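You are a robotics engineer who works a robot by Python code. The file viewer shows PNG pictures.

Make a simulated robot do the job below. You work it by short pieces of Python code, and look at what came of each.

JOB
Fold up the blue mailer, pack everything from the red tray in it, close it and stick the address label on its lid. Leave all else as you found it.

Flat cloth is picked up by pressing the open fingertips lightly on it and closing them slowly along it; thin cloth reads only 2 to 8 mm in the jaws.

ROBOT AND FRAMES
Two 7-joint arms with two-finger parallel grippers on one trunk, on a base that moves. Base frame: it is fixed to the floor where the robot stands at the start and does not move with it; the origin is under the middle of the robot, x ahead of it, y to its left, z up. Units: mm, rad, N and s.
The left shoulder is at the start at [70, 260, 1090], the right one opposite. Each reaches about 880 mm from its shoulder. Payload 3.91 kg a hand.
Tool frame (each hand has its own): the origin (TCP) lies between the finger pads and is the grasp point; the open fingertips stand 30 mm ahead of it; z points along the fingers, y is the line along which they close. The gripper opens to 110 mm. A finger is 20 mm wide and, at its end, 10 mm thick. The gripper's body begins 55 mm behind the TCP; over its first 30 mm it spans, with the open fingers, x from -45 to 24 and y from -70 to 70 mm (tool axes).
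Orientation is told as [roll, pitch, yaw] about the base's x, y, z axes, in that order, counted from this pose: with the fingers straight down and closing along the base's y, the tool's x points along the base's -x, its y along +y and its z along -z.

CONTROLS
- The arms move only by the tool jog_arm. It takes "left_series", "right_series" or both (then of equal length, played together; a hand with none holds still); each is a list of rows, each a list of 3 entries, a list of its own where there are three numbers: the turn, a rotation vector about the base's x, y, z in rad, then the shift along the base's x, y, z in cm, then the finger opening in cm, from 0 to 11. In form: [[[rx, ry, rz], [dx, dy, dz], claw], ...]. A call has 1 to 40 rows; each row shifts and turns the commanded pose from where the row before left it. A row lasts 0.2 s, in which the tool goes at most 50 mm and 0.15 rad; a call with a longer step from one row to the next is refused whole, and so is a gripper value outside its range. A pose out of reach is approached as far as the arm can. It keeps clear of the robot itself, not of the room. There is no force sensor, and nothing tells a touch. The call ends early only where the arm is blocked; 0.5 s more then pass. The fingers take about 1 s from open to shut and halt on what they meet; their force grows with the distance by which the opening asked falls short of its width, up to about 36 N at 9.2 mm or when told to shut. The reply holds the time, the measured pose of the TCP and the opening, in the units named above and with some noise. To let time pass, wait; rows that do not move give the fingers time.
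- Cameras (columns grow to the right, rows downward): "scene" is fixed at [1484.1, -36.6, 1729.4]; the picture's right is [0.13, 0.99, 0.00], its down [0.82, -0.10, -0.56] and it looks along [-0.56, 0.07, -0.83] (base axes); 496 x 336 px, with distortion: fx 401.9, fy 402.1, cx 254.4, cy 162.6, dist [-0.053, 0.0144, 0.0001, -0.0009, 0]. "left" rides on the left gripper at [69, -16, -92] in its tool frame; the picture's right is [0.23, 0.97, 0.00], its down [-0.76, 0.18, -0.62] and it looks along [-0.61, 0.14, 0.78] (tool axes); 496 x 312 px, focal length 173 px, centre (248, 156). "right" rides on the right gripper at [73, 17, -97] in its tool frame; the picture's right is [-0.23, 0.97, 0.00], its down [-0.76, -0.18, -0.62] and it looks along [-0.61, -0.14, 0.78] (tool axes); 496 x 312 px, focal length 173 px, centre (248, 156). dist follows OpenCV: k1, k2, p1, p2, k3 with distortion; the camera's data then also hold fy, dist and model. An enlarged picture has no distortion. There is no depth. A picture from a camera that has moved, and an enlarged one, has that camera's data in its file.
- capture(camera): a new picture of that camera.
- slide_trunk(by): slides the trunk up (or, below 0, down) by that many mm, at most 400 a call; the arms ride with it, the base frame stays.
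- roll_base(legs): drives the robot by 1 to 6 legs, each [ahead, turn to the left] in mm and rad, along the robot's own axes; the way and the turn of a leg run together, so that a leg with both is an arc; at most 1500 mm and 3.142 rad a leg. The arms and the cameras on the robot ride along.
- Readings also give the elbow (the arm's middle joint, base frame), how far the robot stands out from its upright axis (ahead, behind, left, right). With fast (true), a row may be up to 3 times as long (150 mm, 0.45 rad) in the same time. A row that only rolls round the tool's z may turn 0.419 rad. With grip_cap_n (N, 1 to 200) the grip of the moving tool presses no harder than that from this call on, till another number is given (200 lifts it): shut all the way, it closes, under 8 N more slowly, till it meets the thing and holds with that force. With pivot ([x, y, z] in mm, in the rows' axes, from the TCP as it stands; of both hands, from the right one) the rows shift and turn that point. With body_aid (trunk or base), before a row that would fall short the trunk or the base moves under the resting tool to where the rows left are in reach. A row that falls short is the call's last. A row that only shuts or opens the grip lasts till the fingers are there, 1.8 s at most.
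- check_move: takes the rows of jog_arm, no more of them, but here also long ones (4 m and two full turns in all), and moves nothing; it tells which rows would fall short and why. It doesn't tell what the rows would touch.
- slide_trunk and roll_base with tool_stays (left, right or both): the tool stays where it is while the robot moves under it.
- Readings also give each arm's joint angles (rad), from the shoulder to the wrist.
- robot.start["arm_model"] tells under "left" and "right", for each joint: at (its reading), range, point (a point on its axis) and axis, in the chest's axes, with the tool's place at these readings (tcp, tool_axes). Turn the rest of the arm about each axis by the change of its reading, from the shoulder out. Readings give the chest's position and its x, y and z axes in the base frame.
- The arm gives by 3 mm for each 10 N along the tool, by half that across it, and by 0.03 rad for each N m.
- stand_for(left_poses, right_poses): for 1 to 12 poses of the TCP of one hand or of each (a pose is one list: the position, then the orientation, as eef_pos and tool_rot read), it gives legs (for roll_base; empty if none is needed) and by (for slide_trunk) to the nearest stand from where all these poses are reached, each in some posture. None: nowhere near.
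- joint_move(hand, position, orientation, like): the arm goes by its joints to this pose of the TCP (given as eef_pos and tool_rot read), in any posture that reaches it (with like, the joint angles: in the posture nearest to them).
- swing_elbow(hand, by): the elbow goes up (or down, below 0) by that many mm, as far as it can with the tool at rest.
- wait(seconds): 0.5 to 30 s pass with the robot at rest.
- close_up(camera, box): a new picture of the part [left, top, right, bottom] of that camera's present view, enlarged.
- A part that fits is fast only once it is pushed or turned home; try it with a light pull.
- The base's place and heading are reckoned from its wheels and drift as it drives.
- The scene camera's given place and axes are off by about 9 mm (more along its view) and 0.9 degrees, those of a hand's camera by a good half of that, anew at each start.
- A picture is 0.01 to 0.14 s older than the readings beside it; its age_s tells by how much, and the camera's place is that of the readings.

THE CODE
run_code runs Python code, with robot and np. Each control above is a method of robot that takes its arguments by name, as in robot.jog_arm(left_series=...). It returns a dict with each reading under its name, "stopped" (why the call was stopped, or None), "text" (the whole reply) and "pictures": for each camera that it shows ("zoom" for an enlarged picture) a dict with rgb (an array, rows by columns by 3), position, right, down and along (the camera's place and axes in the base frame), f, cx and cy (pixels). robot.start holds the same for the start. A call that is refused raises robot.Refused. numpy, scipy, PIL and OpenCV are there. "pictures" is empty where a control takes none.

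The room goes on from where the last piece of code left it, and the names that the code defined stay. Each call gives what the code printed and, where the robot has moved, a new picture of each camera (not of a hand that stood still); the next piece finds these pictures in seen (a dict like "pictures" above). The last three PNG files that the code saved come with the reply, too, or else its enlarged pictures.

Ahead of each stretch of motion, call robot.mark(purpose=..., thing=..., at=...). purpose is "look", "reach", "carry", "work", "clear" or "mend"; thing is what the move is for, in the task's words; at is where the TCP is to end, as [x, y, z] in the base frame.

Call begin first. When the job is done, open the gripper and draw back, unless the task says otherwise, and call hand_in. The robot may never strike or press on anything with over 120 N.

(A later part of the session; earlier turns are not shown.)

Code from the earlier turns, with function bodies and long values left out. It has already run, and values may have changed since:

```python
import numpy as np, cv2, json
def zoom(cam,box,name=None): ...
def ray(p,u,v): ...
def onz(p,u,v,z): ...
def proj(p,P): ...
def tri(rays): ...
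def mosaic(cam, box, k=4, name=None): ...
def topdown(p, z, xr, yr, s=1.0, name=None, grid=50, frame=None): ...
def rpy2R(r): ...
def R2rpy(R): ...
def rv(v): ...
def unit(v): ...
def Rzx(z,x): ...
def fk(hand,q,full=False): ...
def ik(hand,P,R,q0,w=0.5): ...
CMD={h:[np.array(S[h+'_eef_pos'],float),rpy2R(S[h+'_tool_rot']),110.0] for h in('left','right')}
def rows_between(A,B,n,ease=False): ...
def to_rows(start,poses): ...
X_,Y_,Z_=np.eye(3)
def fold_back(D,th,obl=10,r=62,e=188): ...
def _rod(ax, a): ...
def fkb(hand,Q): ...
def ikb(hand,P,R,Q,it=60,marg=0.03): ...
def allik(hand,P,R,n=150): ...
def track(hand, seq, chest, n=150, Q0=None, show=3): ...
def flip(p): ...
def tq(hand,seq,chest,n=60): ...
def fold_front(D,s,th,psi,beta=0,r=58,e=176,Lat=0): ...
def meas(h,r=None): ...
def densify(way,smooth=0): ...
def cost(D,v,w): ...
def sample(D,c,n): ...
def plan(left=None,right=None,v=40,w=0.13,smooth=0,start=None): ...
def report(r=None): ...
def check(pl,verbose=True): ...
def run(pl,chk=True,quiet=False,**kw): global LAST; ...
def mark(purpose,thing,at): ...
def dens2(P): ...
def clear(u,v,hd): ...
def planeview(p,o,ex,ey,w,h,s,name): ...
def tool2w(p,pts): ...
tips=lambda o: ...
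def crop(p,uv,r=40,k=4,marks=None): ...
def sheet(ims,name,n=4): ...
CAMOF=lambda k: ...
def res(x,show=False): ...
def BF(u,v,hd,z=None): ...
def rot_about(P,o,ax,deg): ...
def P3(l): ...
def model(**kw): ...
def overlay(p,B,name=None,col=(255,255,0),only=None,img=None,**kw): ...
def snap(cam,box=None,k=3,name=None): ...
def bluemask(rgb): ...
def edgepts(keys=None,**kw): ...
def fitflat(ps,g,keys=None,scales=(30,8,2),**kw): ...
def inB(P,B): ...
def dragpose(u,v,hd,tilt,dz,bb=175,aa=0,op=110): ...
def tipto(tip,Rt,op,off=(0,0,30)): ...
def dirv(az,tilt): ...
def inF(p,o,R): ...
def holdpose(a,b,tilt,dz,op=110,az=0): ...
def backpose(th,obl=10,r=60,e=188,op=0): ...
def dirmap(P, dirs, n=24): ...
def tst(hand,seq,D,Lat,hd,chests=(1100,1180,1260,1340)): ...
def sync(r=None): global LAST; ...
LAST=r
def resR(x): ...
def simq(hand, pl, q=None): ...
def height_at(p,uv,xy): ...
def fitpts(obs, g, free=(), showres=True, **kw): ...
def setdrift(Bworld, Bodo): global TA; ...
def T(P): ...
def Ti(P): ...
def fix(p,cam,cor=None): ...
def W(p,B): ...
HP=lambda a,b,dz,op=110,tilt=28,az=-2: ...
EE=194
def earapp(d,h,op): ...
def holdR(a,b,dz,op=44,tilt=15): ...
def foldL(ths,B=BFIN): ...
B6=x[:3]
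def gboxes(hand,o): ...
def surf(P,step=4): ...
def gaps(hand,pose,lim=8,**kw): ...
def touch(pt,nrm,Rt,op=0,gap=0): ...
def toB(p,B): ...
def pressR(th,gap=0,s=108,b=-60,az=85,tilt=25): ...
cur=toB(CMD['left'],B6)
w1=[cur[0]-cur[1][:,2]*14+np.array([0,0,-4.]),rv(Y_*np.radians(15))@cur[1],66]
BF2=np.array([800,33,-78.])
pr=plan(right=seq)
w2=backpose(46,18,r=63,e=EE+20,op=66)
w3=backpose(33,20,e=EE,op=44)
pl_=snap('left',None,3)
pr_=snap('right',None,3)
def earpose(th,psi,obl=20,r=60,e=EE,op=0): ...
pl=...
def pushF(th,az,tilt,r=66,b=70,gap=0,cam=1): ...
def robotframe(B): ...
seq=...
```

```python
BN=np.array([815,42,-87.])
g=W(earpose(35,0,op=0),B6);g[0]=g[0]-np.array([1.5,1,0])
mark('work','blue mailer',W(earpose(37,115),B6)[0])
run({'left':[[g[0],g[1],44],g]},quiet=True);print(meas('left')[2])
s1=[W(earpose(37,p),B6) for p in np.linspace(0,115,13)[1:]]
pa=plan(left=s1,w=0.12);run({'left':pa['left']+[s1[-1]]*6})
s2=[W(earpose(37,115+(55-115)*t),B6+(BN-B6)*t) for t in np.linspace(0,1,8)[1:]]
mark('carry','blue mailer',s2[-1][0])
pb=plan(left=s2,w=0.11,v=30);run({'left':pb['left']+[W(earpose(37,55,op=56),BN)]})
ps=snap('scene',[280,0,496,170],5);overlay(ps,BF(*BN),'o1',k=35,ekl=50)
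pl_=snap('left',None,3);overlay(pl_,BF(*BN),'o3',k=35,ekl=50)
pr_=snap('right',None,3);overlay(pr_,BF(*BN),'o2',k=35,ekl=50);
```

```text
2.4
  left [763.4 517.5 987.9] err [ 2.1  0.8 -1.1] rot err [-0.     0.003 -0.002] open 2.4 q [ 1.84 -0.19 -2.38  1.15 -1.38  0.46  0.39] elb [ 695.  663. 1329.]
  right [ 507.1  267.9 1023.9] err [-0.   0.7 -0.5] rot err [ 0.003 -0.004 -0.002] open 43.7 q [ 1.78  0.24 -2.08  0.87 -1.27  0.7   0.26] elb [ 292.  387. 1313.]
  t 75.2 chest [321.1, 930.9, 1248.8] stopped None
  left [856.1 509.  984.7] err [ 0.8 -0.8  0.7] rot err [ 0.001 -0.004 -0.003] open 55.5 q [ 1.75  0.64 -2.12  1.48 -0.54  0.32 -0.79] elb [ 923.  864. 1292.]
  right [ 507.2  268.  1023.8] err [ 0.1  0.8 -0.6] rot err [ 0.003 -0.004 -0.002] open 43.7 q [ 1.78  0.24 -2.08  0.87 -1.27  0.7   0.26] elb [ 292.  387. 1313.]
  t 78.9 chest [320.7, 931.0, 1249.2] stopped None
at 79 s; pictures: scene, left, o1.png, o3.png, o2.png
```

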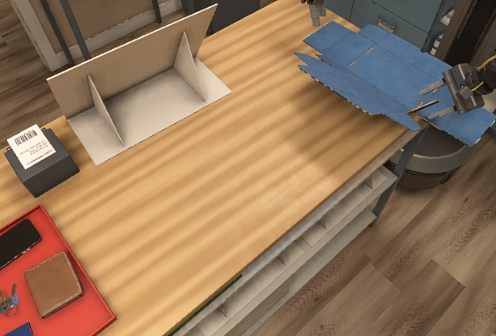

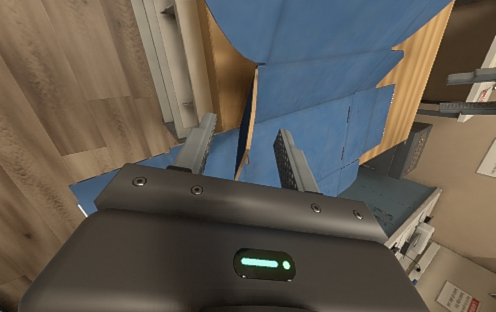

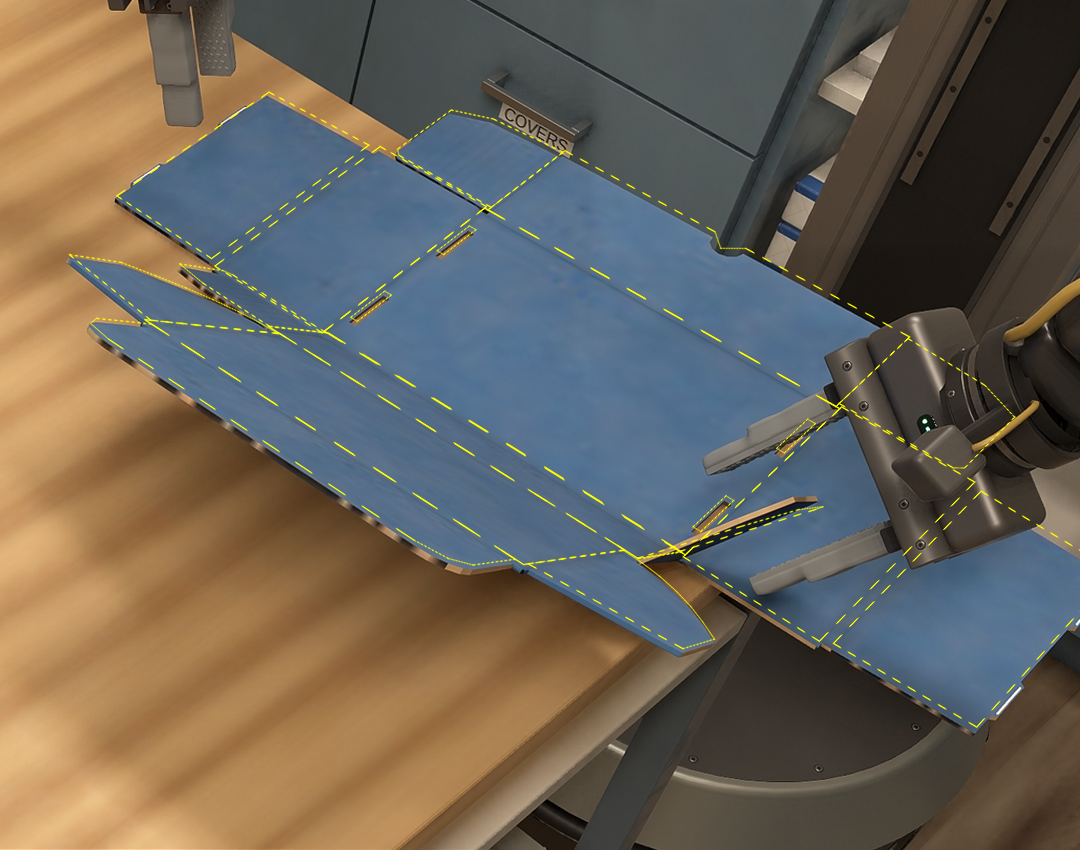

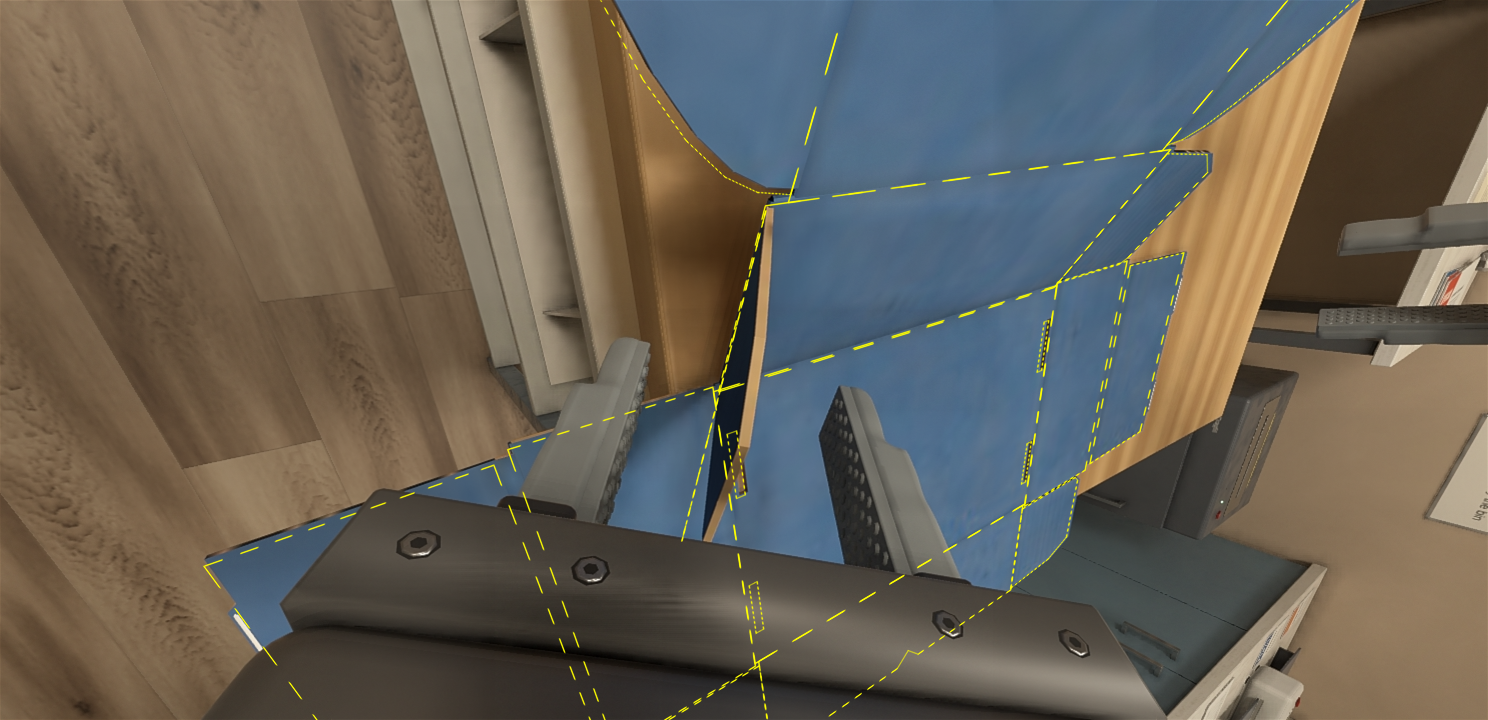

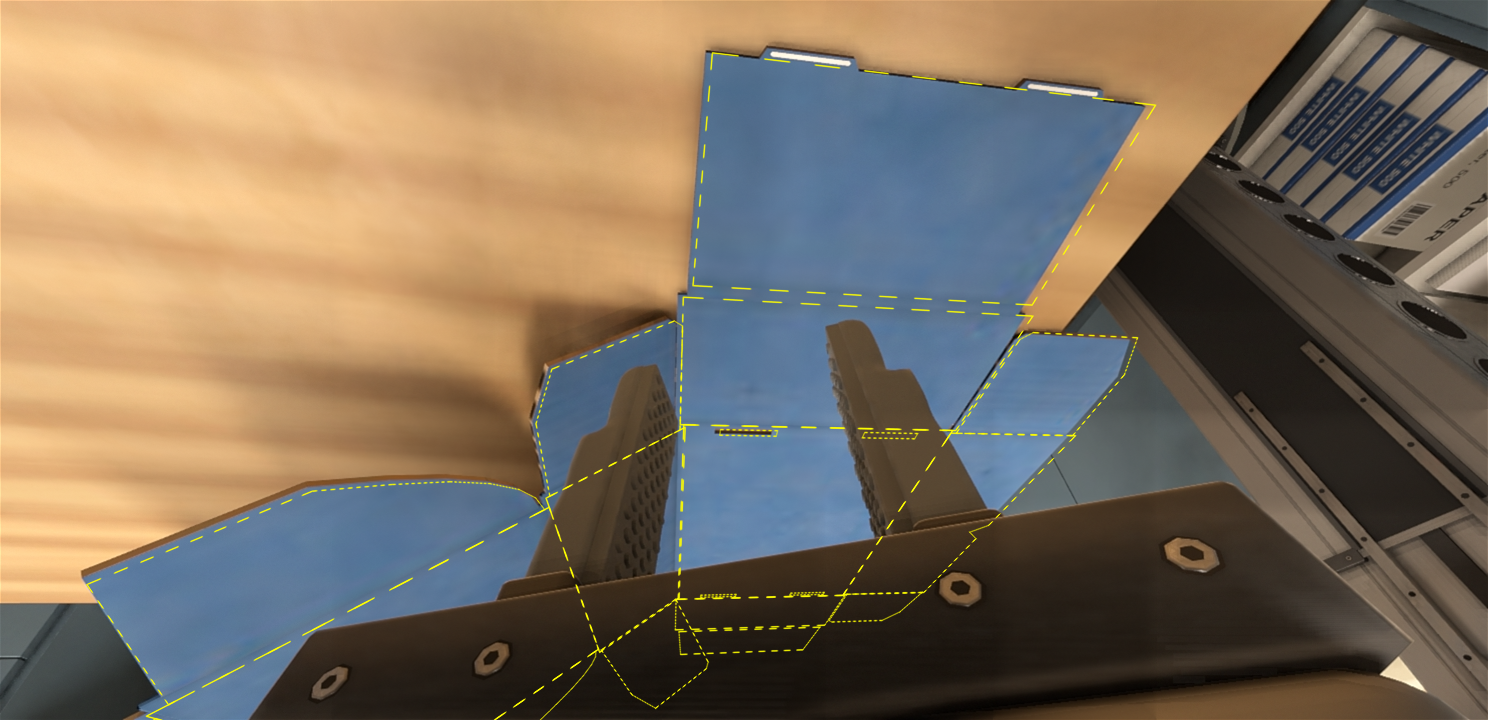

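```python
obs=[(ps,(-76,-296.5),(267,96)),(ps,(76,-296.5),(116,200)),(ps,(76,296.5),(974,733)),(ps,(-147,-200),(450,112)),
(pr_,(76,-296.5),(707,52)),(pr_,(-76,-296.5),(1149,103)),(pr_,(-147,-200),(1133,339)),(pl_,(76,296.5),(205,560)),(pl_,('ekl',3),(742,478)),(pl_,('back',2),(769,205))]
x=fitpts(obs,BN,free=('k','ekl'),k=35,ekl=50);B7=x[:3]
cur=toB(CMD['left'],B7)
out=[cur[0]-cur[1][:,2]*50,cur[1],50]
AZ,TL=-62,52
Rf=Rzx(dirv(AZ,TL),X_)
via=tipto((-170,135,60),Rf,0); pre=tipto((-190,90,5),Rf,0); under=tipto((-152,72,-30),Rf,0)
pl=plan(left=[W(p,B7) for p in(out,via,pre,under)],right=[W(holdR(20,-140,50,56),B7),W(holdR(30,-75,20,56),B7),W(holdR(30,-75,-5,56),B7)],smooth=20)
for p,q in zip(pl['left'],pl['right']): print('L',gaps('left',toB(p,B7),8,k=35,ekl=54),'| R',gaps('right',toB(q,B7),8,k=35))
check(pl);simq('left',pl);simq('right',pl)
for th in (0,15,30,45,60,75,90,110,128): print(th,gaps('left',pushF(th,AZ,TL),8,k=35,ekl=54,f=th))
```

```text
fit [815.4  40.1 -86.9  39.9  56. ] {'k': np.float64(39.9), 'ekl': np.float64(56.0)} res [-0. -3. -2. -3.  1. -4. -1. -1. -2.  1. -0.  2.  0. -2. -7.  2.  1. -8.
  6.  9.]
L  | R 
L  | R 
L  | R 
L  | R 
L  | R 
L  | R 
L  | R 
L  | R 
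L  | R 
L  | R 
L tip+/front -3, fin+/front 1, tip-/front 1, fin-/front 1 | R tip+/floor 6, tip-/floor 6
L tip+/front 5, fin+/front -6, fin-/front -4, fin-/efl 1, rail/efl 3 | R tip+/floor -3, tip-/floor -3
check(12 rows): every row is in reach
left end q [ 1.32  0.8  -2.3   2.3   0.26 -0.63 -0.78] elbow [ 936.  935. 1159.] worst err 24.8
right end q [ 1.55  0.09 -1.79  1.11 -1.15  0.23  0.97] elbow [ 348.  411. 1234.] worst err 0.0
0 tip+/front -4, fin+/front 3, tip-/front -4, fin-/front -4, rail/efl 3
15 tip+/front -4, fin+/front -1, tip-/front -2, fin-/front -7, rail/efl 3
30 tip+/front -4, fin+/front -4, tip-/front 1, fin-/front -4, fin-/efl 7, rail/efl 7
45 tip+/front -1, fin+/front -1, tip-/front 3, fin-/front 2
60 tip+/front 2, fin+/front 4, tip-/front 5, fin-/front 6
75 tip+/front 3, tip-/front 4
90 tip+/front 2, tip-/front 2
110 tip+/front 4, tip-/front 3
128 tip+/front 6, tip-/front 2
at 79 s; pictures: scene
```

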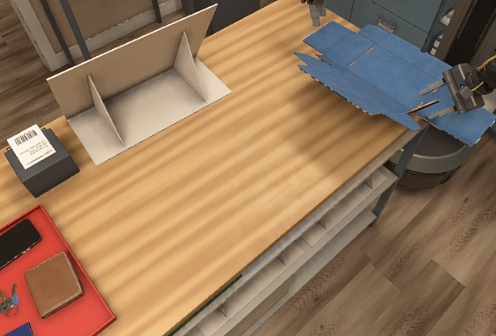

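```python
def mind(hand,pose,pts_,parts=None):
    q=(pts_-pose[0])@pose[1];best=1e9
    for n,(c_,hs) in gboxes(hand,pose[2]).items():
        if parts and not n.startswith(parts): continue
        d=np.abs(q-np.array(c_))-np.array(hs); best=min(best,(np.linalg.norm(np.maximum(d,0),axis=1)+np.minimum(d.max(1),0)).min())
    return best
def contact(hand,fn,pts_,lo=60,gap=1.4,parts=None):
    # fn(d): pose backed off by d; advance until the hand is 'gap' from the points (mid-surface)
    d=lo
    while d>-40 and mind(hand,fn(d),pts_,parts)>gap: d-=0.5
    return fn(d)
def midsurf(k,**kw):
    P=model(**kw)[k];n=unit(np.cross(P[1]-P[0],P[-1]-P[0]));P0=model(**kw)[k];return surf(P0,3)
def scoopF(th,r,az=AZ,tilt=TL,b=45):
    Rt=Rzx(dirv(az,tilt),X_)
    def fn(d):
        t=np.radians(th-d);return tipto((-81-r*np.cos(t),b,-1.4+r*np.sin(t)),Rt,0)
    return contact('left',fn,midsurf('front',f=th),gap=2.6 if th>40 else 1.0,parts=('tip','fin'))
SC=[(0,90,52),(10,87,52),(20,83,52),(30,78,52),(45,72,52),(60,68,50),(75,67,46),(90,67,42),(105,67,38),(118,67,34),(130,67,30)]
scoop=[scoopF(t,r,tilt=tl) for t,r,tl in SC]
for (t,r,tl),p in zip(SC,scoop): print(t,tool2w(p,[0,0,30]).round(0),gaps('left',p,6,k=35,ekl=54,f=t))
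s0=scoop[0];under=[s0[0]+[-5,0,-3],s0[1],0];pre=[s0[0]+[-28,14,28],s0[1],0];via=[s0[0]+[-20,60,95],s0[1],0]
pl=plan(left=[W(p,B7) for p in(out,via,pre,under)],right=[W(holdR(20,-140,50,56),B7),W(holdR(30,-75,20,56),B7),W(holdR(30,-75,-5,56),B7)],smooth=16)
for p in pl['left']: print(gaps('left',toB(p,B7),8,k=35,ekl=54),end=' | ')
p2=plan(left=[W(p,B7) for p in scoop],v=22,start={'left':pl['left'][-1]})
check({'left':pl['left']+p2['left'],'right':pl['right']+[pl['right'][-1]]*len(p2['left'])})
simq('left',{'left':pl['left']+p2['left']})
```

```text
0 [-169.   45.  -20.] tip+/front 1, fin+/front 4, tip-/front 5, fin-/front 5
10 [-168.   45.   -5.] tip+/front 1, fin+/front 4, tip-/front 5, fin-/front 5
20 [-163.   45.    9.] tip+/front 1, fin+/front 4, tip-/front 4, fin-/front 5
30 [-156.   45.   20.] tip+/front 1, fin+/front 3, tip-/front 5, fin-/front 5
45 [-143.   45.   36.] tip+/front 2, fin+/front 4, fin-/front 6
60 [-127.   45.   49.] tip+/front 2, fin+/front 4, fin-/front 6
75 [-110.   45.   59.] tip+/front 2, tip-/front 4
90 [-91.  45.  65.] tip+/front 3, tip-/front 2
105 [-75.  45.  65.] tip+/front 4, tip-/front 3
118 [-59.  45.  62.] tip+/front 5, tip-/front 3
130 [-45.  45.  55.] tip+/front 5, tip-/front 2
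 |  |  |  |  |  |  |  |  |  |  |  | tip+/front 7 | check(23 rows): left hand would fall short: row 9 (row 9: joint 4 at its end (1 is at the shoulder); short by 25.0 mm and 0.052 rad; another posture of the arm reaches the last pose; with body_aid the robot looks for a place from which the rows are in reach)
left end q [ 1.93  0.42 -2.29  2.06 -0.47 -0.21  0.06] elbow [ 875.  807. 1356.] worst err 66.4
at 79 s; pictures: scene
```

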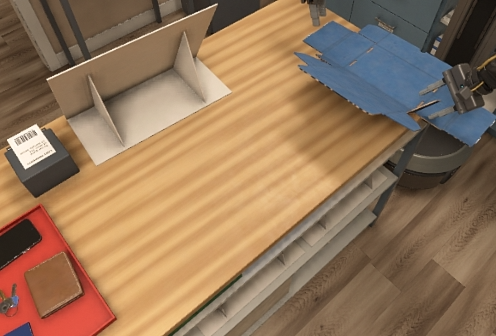

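```python
SC=[(0,86,52),(10,82,52),(20,78,52),(30,74,52),(45,70,52),(60,68,50),(75,67,46),(90,67,42),(105,67,38),(118,67,34),(130,67,30)]
scoop=[scoopF(t,r,tilt=tl,b=40) for t,r,tl in SC]
for (t,r,tl),p in zip(SC[:5],scoop): print(t,tool2w(p,[0,0,30]).round(0),gaps('left',p,6,k=35,ekl=54,f=t))
s0=scoop[0];under=[s0[0]+[-4,0,-2],s0[1],0]
pre=tipto((-186,52,8),Rzx(dirv(-70,48),X_),0);via=tipto((-140,75,55),Rzx(dirv(-75,42),X_),0)
pl=plan(left=[W(p,B7) for p in(out,via,pre,under)],right=[W(holdR(20,-140,50,56),B7),W(holdR(30,-75,20,56),B7),W(holdR(30,-75,-5,56),B7)],smooth=12,v=34)
for p in pl['left']: print(gaps('left',toB(p,B7),8,k=35,ekl=54),end=' | ')
p2=plan(left=[W(p,B7) for p in scoop],v=22,start={'left':pl['left'][-1]})
check({'left':pl['left']+p2['left'],'right':pl['right']+[pl['right'][-1]]*len(p2['left'])})
simq('left',{'left':pl['left']+p2['left']})
```

```text
0 [-146.   40.  -58.] fin+/front 1, car+/front -2, car-/front 2, rail/front -6, rail/efl -1, house/efl 1, cam/efl 3
10 [-161.   40.  -18.] fin+/front 1, fin-/front 6
20 [-159.   40.   -1.] tip+/front 5, fin+/front 1, fin-/front 6
30 [-154.   40.   13.] tip+/front 4, fin+/front 1
45 [-142.   40.   33.] tip+/front 2, fin+/front 3
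 |  |  |  |  |  |  |  |  |  |  | tip+/front 2, fin+/front 7, tip-/front 5, fin-/front 6 | fin+/front 1, car+/front 7, fin-/front 6, car-/front 7, rail/front 2, rail/efl 4 | fin+/front 4, car+/front 2, car-/front 6, rail/front -3, rail/efl 3, house/efl 5, cam/efl 2 | check(25 rows): every row is in reach
left end q [ 1.8   0.49 -2.06  2.04 -0.68 -0.24  0.03] elbow [ 893.  817. 1314.] worst err 0.0
at 79 s; pictures: scene
```

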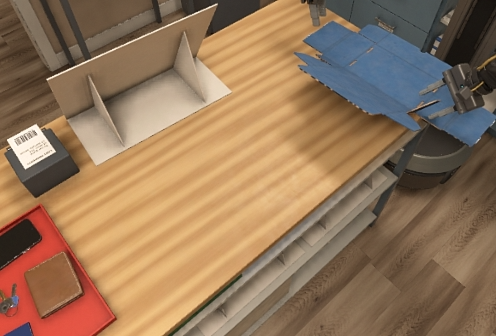

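```python
Rt=Rzx(dirv(AZ,52),X_)
scoop[0]=contact('left',lambda d:tipto((-150-d,40,-26),Rt,0),midsurf('front'),gap=1.0,parts=('tip','fin'))
s0=scoop[0];print(tool2w(s0,[0,0,30]).round(0),gaps('left',s0,8,k=35,ekl=54))
under=[s0[0]+[-5,0,0],s0[1],0]
pre=tipto((-190,50,0),Rzx(dirv(-68,48),X_),0);via=tipto((-160,70,45),Rzx(dirv(-75,42),X_),0)
pl=plan(left=[W(p,B7) for p in(out,via,pre,under)],right=[W(holdR(20,-140,50,56),B7),W(holdR(30,-75,20,56),B7),W(holdR(30,-75,-5,56),B7)],smooth=10,v=28)
bad=[gaps('left',toB(p,B7),3,k=35,ekl=54) for p in densify([CMD['left']]+pl['left'])[::4]];print(set(bad))
p2=plan(left=[W(p,B7) for p in scoop],v=22,start={'left':pl['left'][-1]})
ok=check({'left':pl['left']+p2['left'],'right':pl['right']+[pl['right'][-1]]*len(p2['left'])})
if ok and set(bad)=={''}:
    mark('reach','blue mailer',pl['left'][-1][0]);run(pl)
    pl_=snap('left',None,3);overlay(pl_,BF(*B7),'o3',k=37,ekl=54)
    ps=snap('scene',[280,0,496,170],5);overlay(ps,BF(*B7),'o1',k=37,ekl=54)
```

```text
[-166.   40.  -26.] tip+/front 1, fin+/front 1, fin-/front 5
{''}
check(26 rows): every row is in reach
  left [605.5 660.4 894.1] err [ 0.8  0.1 -1.3] rot err [ 0.001 -0.006 -0.   ] open 0.1 q [ 1.08  0.79 -1.96  2.32  0.06 -0.76 -0.8 ] elb [ 918.  946. 1104.]
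  right [633.3 410.8 933.5] err [ 1.7 -0.4  4.1] rot err [ 0.001 -0.006 -0.004] open 55.4 q [ 1.57  0.09 -1.83  1.12 -1.11  0.26  1.  ] elb [ 351.  410. 1242.]
  t 82.8 chest [319.6, 930.5, 1251.3] stopped None
at 83 s; pictures: scene, right, left, o3.png, o1.png
```

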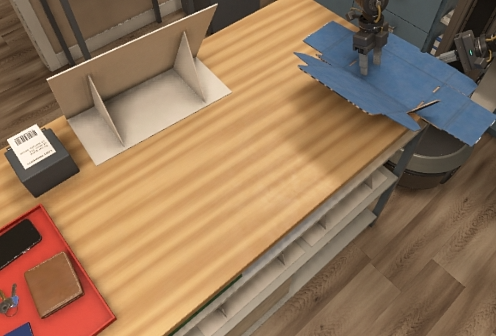

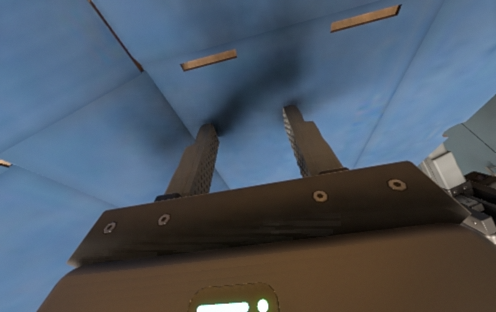

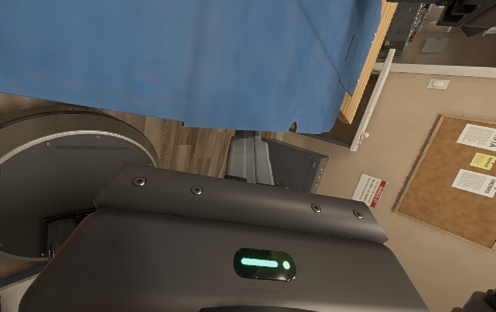

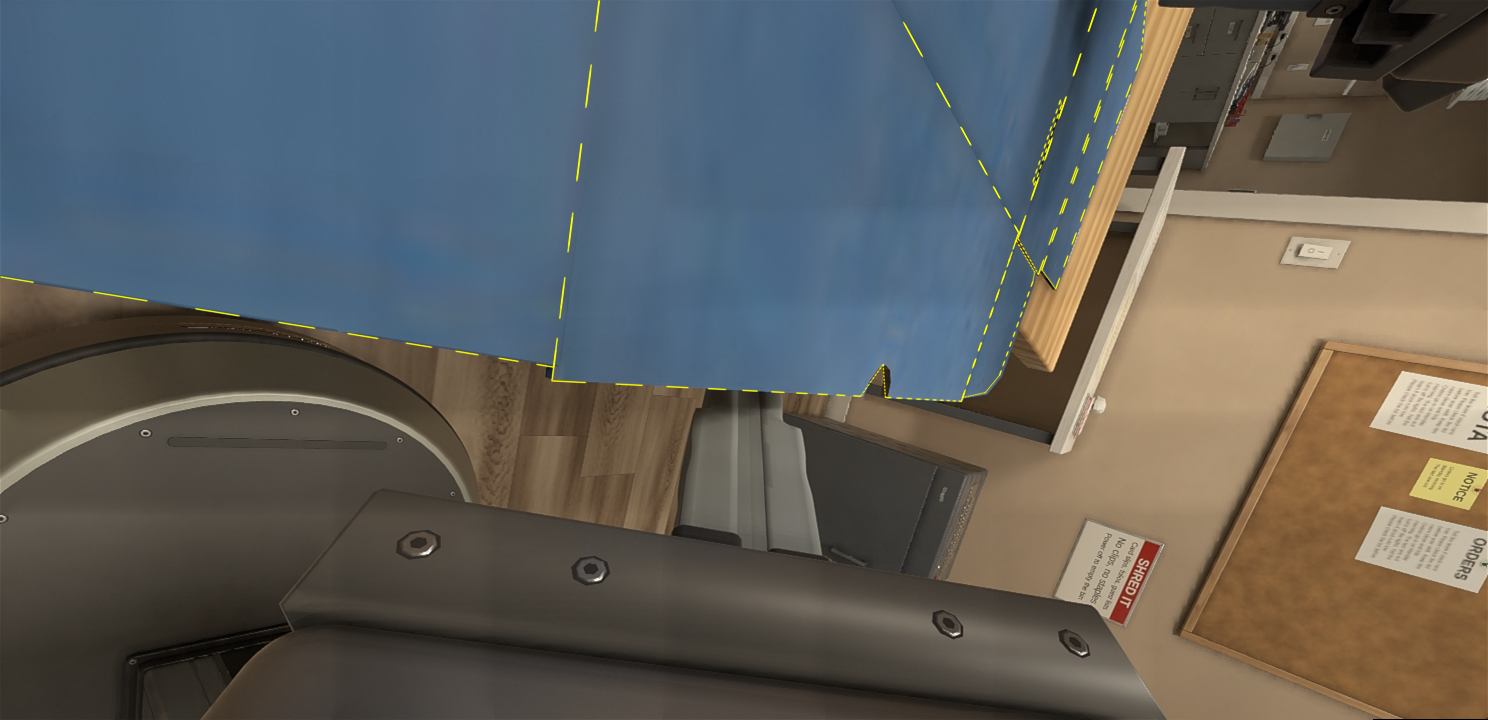

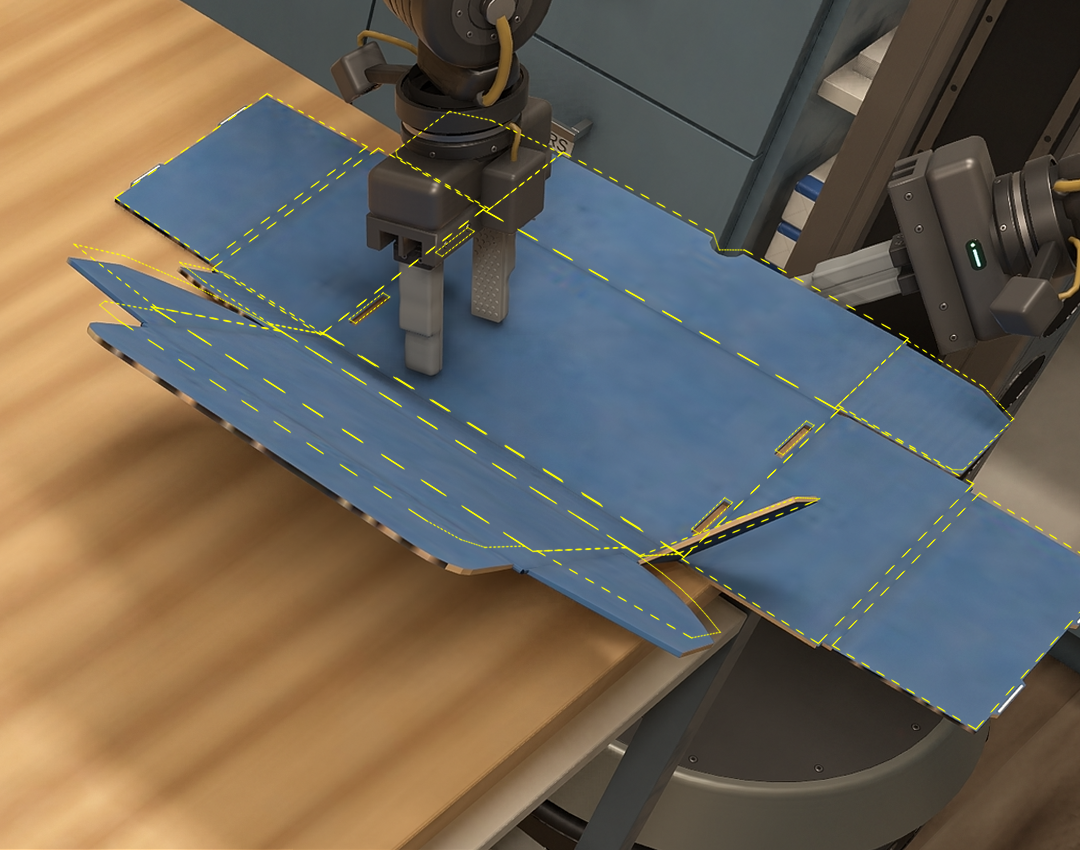

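```python
mark('work','blue mailer',W(scoop[-1],B7)[0])
pa=plan(left=[W(p,B7) for p in scoop],v=20)
ret=[scoopF(t,67,tilt=tl,b=40+db) for t,tl,db in[(118,30,0),(100,32,3),(80,34,8),(62,36,14)]]
pb=plan(left=[W(p,B7) for p in ret],v=18,start={'left':pa['left'][-1]})
run({'left':pa['left']+[pa['left'][-1]]*4+pb['left']})
pl_=snap('left',None,3);overlay(pl_,BF(*B7),'o3',k=35,ekl=54,f=70)
ps=snap('scene',[280,0,496,170],5);overlay(ps,BF(*B7),'o1',k=35,ekl=54,f=70);
```

```text
left [642.3 628.9 974.2] err [ 0.9  0.7 -1.7] rot err [ 0.001 -0.002 -0.003] open 0.1 q [ 1.73  0.59 -2.09  2.35 -0.61 -0.55  0.07] elb [ 913.  845. 1288.]
  right [633.7 410.6 933.5] err [ 2.1 -0.6  4.1] rot err [ 0.004 -0.003 -0.007] open 54.9 q [ 1.57  0.09 -1.82  1.12 -1.12  0.26  1.  ] elb [ 349.  411. 1242.]
  t 88.1 chest [320.1, 931.3, 1249.9] stopped None
at 88 s; pictures: scene, left, o3.png, o1.png
```

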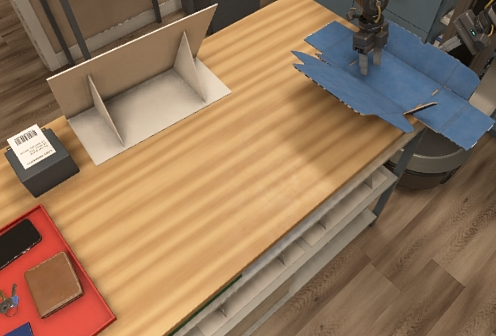

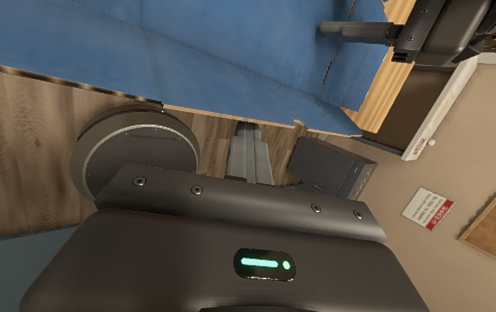

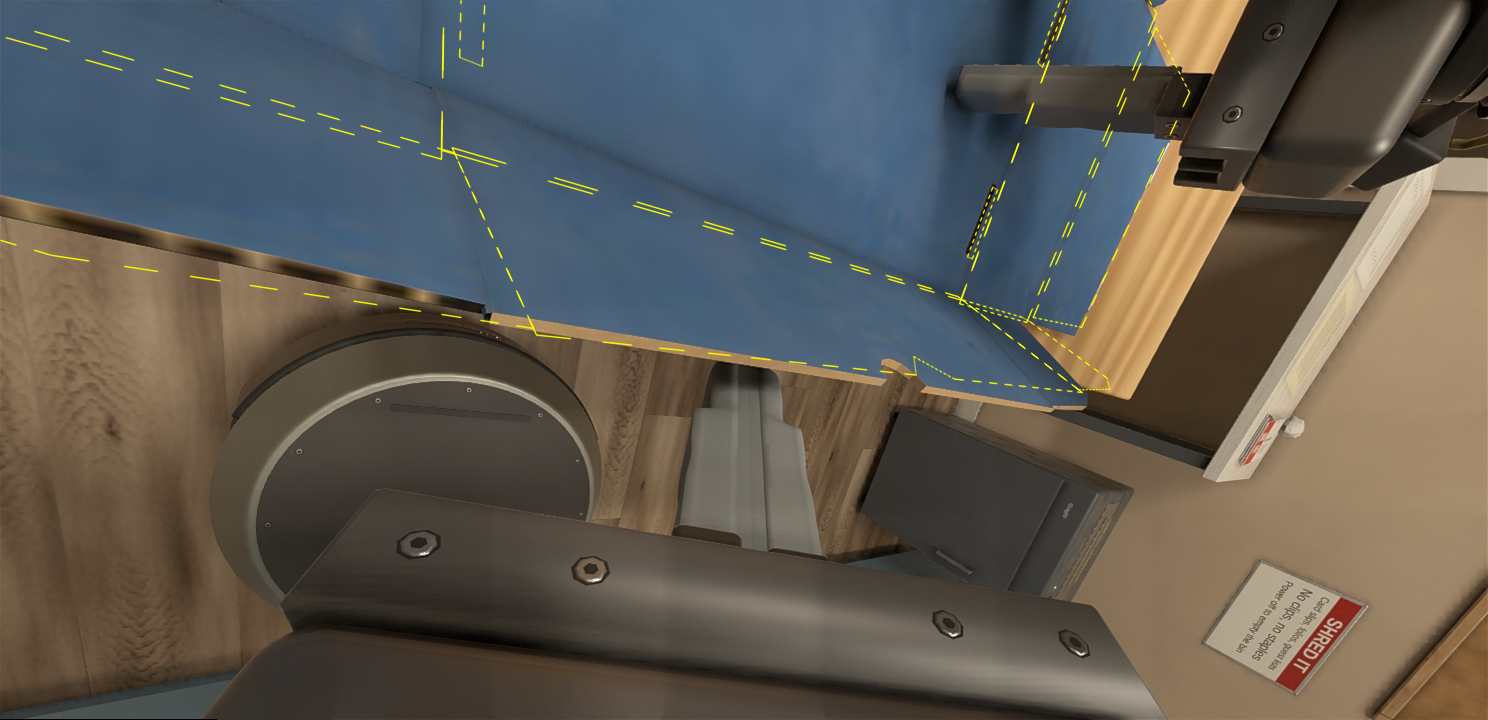

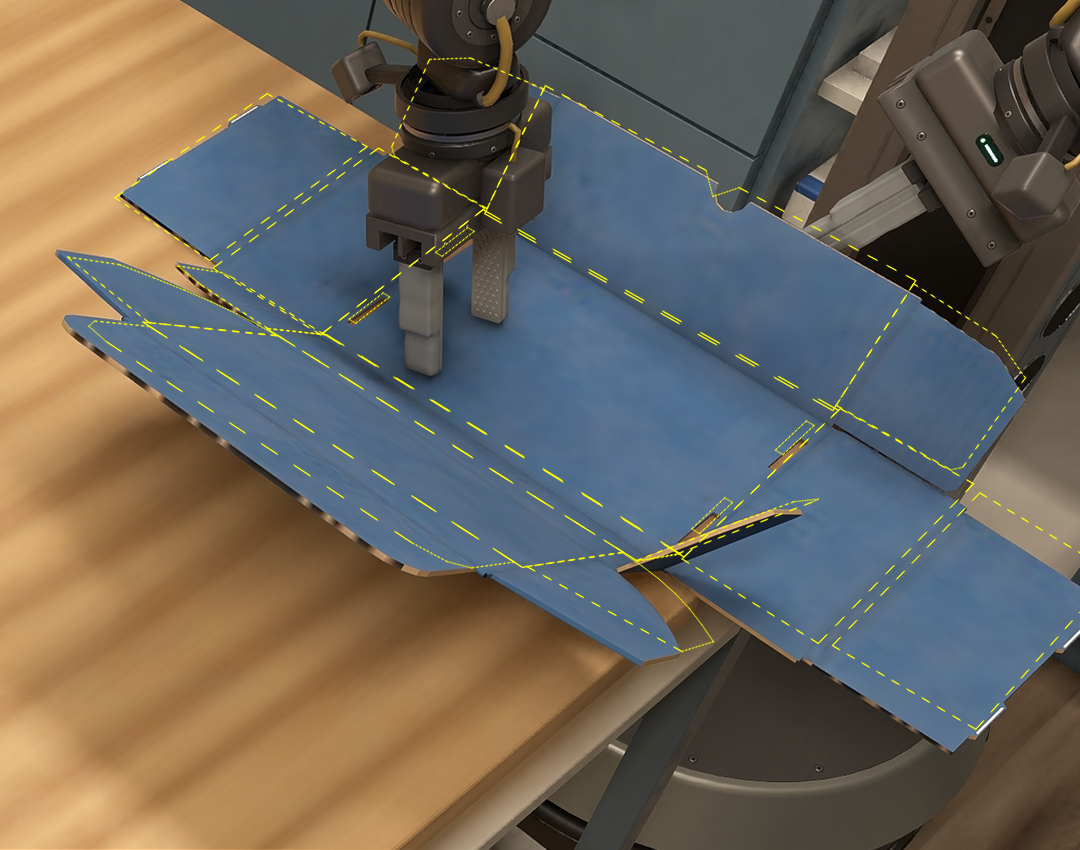

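```python
obs=[(ps,(-76,-296.5),(277,96)),(ps,(76,-296.5),(121,196)),(ps,(76,296.5),(953,750)),(ps,(83,209.5),(797,661)),(ps,('front',2),(921,298)),(ps,('efl',3),(1024,398)),(ps,('front',6),(550,93)),
(pl_,(-82,123),(437,89)),(pl_,('front',2),(492,313)),(pl_,('front',6),(1052,407)),(ps,('ekl',3),(801,511)),(ps,('wr',7),(58,250))]
x=fitpts(obs,B7,free=('f','k','ekl'),f=60,k=35,ekl=54);B8=x[:3]
print(gaps('left',toB(meas('left'),B8),12,f=x[3],k=35))
z=zoom('left',[215,100,280,141],'zz')
```

```text
fit [818.1  31.  -88.8  61.1  36.7  51.8] {'f': np.float64(61.1), 'k': np.float64(36.7), 'ekl': np.float64(51.8)} res [ -5.   0.  -6.   1.   4.  -1.   4.  -2.  -1.  -4.   2.  -4.   7.  -1.
  -6.   1.  -2.   3.   7.  -6. -19.   6.   3.  -7.]
tip+/front 12
at 88 s; pictures: zz.png
```

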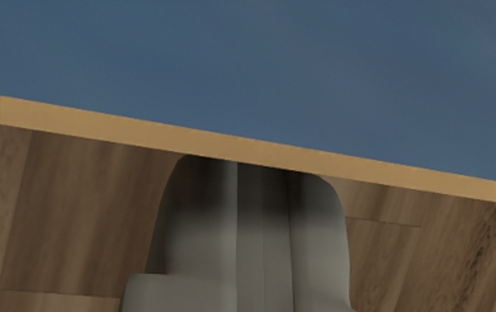

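```python
x=fitpts(obs[:10],B7,free=('f',),f=60);B8=x[:3]
print(inB(tool2w(meas('right'),[(10,-32,30),(10,32,30)]),B8))
up=[scoopF(t,66,tilt=tl,b=b,az=az) for t,tl,b,az in[(62,36,45,-62),(80,34,38,-62),(100,32,35,-64),(118,30,35,-68),(135,28,35,-72),(152,26,35,-76),(170,25,35,-80)]]
for t,p in zip((118,135,152,170),up[3:]): print(t,tool2w(p,[0,0,30]).round(0),gaps('left',p,8,f=t,k=35,ekl=54))
Rn=[CMD['right'][0],CMD['right'][1],4]
for t in (135,150,160,170): print(t,gaps('right',toB([meas('right')[0],Rn[1],4],B8),8,f=t,k=35))
pa=plan(left=[W(p,B8) for p in up[:4]],v=20)
pb=plan(left=[W(p,B8) for p in up[4:]],v=10,start={'left':pa['left'][-1]})
ret=[up[5],up[4],up[3]]+[scoopF(t,66,tilt=32,b=b) for t,b in[(100,42),(82,52),(66,64)]]
pc=plan(left=[W(p,B8) for p in ret],v=18,start={'left':pb['left'][-1]})
Ls=pa['left']+[pa['left'][-1]]*2+pb['left']+[pb['left'][-1]]*5+pc['left']
n1=len(pa['left']);n2=len(Ls)-len(pc['left'])+3
Rs=[CMD['right']]*n1+[Rn]*(n2-n1)+[[Rn[0],Rn[1],70]]*(len(Ls)-n2)
check({'left':Ls,'right':Rs});print(len(Ls),n1,n2)
```

```text
fit [817.   31.2 -89.2  60.7] {'f': np.float64(60.7)} res [-2. -2. -5. -2. -2. -1. -0. -3. -2. -4.  0. -3.  9. -2. -3. -2. -1.  1.
  5. -2.]
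[[ 57.78930278 -72.62132229  -0.98765231]
 [ -6.17483435 -74.76266527  -0.92592005]]
118 [-60.  35.  61.] tip+/front 5, tip-/front 2
135 [-42.  35.  52.] tip+/front 5, tip-/front 3
152 [-27.  35.  37.] tip+/front 7, tip-/front 3
170 [-17.  35.  16.] tip+/front 6, tip-/front 2
135 tip+/floor -1, tip-/floor -0
150 tip+/floor -1, tip-/floor -0
160 tip+/floor -1, tip-/floor -0
170 tip+/floor -1, tip-/floor -0
check(30 rows): every row is in reach
30 6 24
at 88 s; pictures: scene
```

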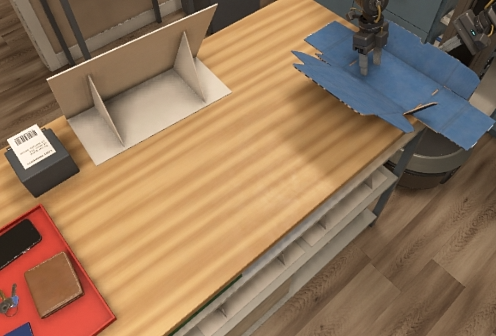

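```python
Ls=pa['left']+[pa['left'][-1]]*3+pb['left']+[pb['left'][-1]]*5+pc['left']
n1=len(pa['left']);n2=len(Ls)-len(pc['left'])+4
Rs=[CMD['right']]*n1+[Rn]*(n2-n1)+[[Rn[0],Rn[1],70]]*(len(Ls)-n2)
mark('work','blue mailer',pb['left'][-1][0])
run({'left':Ls,'right':Rs})
pl_=snap('left',None,3);overlay(pl_,BF(*B8),'o3',k=35,ekl=54,f=85)
ps=snap('scene',[280,0,496,170],5);overlay(ps,BF(*B8),'o1',k=35,ekl=54,f=85);
```

```text
left [664.9 622.2 979.9] err [ 0.8 -0.9 -0.1] rot err [ 0.002 -0.002 -0.   ] open 0.1 q [ 1.78  0.61 -2.09  2.28 -0.65 -0.39  0.01] elb [ 913.  856. 1303.]
  right [633.2 411.4 934.3] err [1.6 0.2 4.9] rot err [-0.    -0.004  0.   ] open 70.2 q [ 1.57  0.09 -1.83  1.12 -1.11  0.26  1.  ] elb [ 349.  411. 1242.]
  t 95.6 chest [319.3, 931.0, 1251.3] stopped None
at 96 s; pictures: scene, right, left, o3.png, o1.png
```

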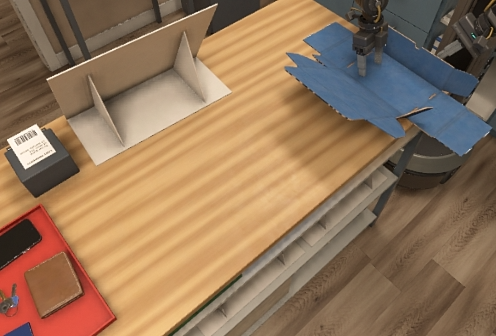

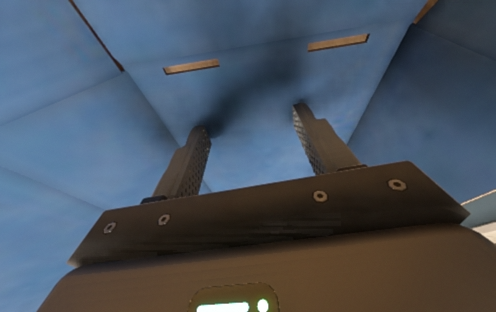

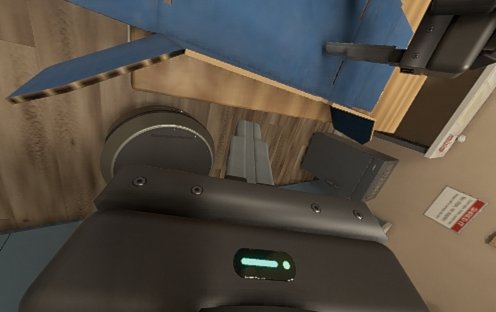

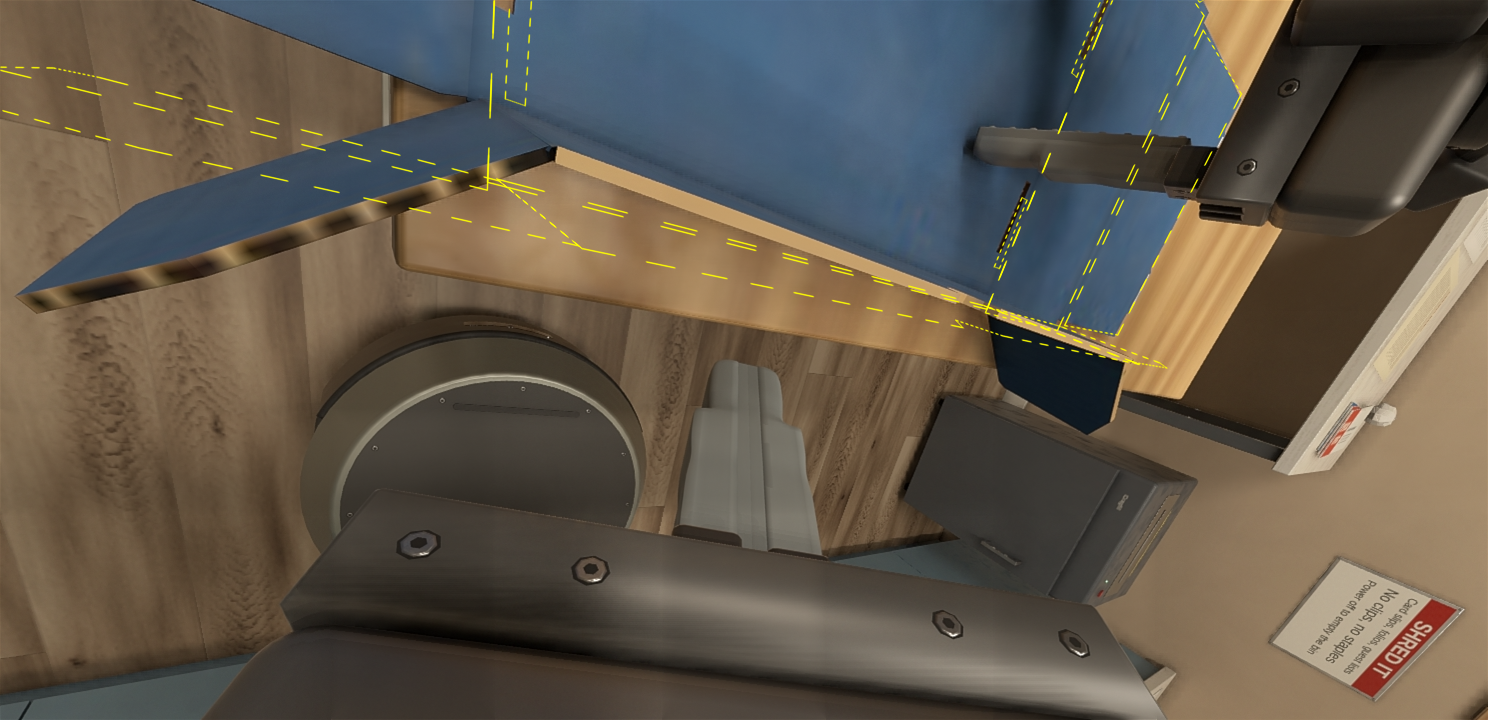

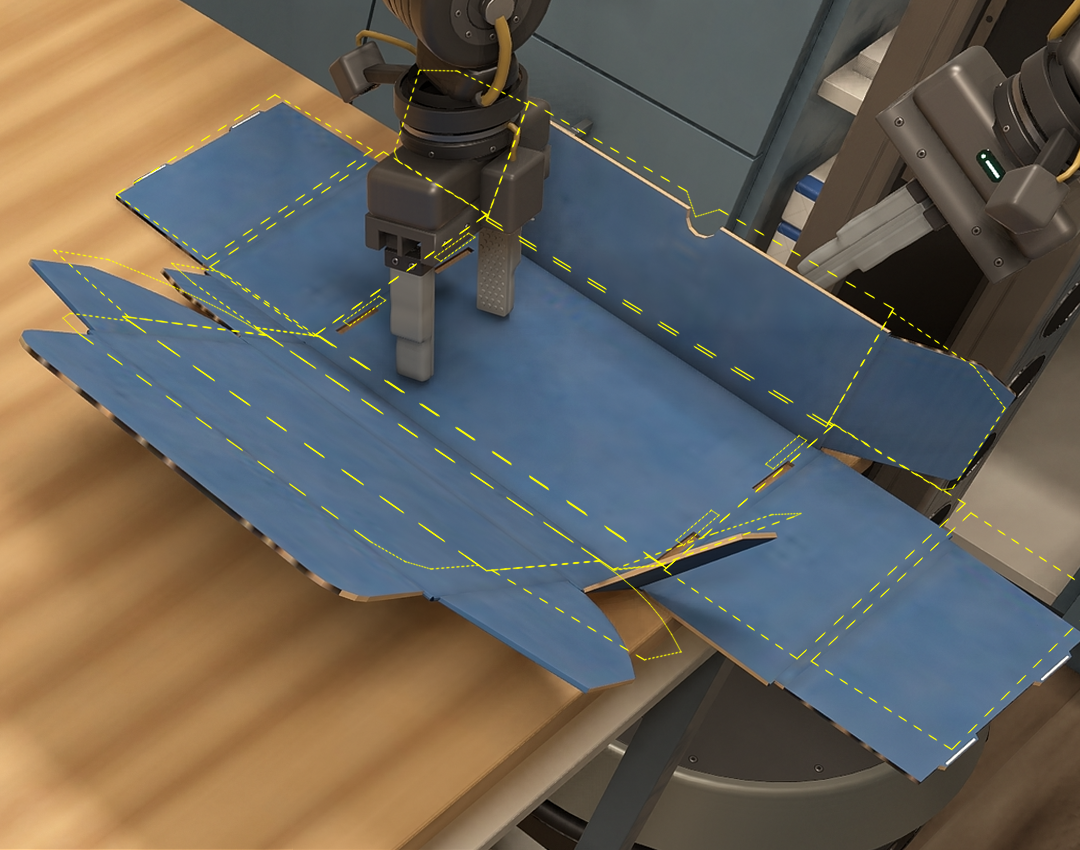

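```python
obs=[(ps,(-76,-296.5),(284,103)),(ps,(76,-296.5),(116,197)),(ps,(76,296.5),(921,781)),(ps,(83,209.5),(769,683)),(ps,('front',2),(886,334)),(ps,('efl',3),(1014,400)),(ps,('front',3),(721,231)),
(ps,(-60,122),(794,466)),(ps,(-26.5,122),(757,491)),(ps,(60,-117),(342,331)),
(pl_,('front',2),(556,146)),(pl_,('efl',3),(17,295)),(pl_,('efr',3),(1088,434)),(ps,('wr',7),(31,261)),(ps,('wl',7),(584,690)),(ps,('ekl',3),(775,539))]
x=fitpts(obs,B8,free=('f','k','efl','efr','ekl'),f=88,k=35,ekl=54,efl=-30,efr=-30);B9=x[:3]
ST=dict(f=x[3],k=x[4],efl=x[5],efr=x[6],ekl=x[7])
overlay(ps,BF(*B9),'o1',**ST);overlay(pl_,BF(*B9),'o3',**ST)
print(inB(tool2w(meas('right'),[(10,-39,30),(10,39,30)]),B9))
```

```text
fit [819.9  16.6 -91.4  81.2  33.4 -34.5 -38.9  50.2] {'f': np.float64(81.2), 'k': np.float64(33.4), 'efl': np.float64(-34.5), 'efr': np.float64(-38.9), 'ekl': np.float64(50.2)} res [ -6.  -2.  -4.  -1.   2.  -5.   2.  -3.   3.  -7.   1. -10.  -3.  -8.
   0.  -5.   2.  -2.  -3.   2.  -6.  -2.  -3.   2.  -2.  -3.  -2.  -2.
  10.  -4. -30.   8.]
[[ 5.21059557e+01 -7.29233558e+01 -4.02305570e-02]
 [-2.56520433e+01 -7.90587118e+01 -2.66061863e-01]]
at 96 s; pictures: o1.png, o3.png
```

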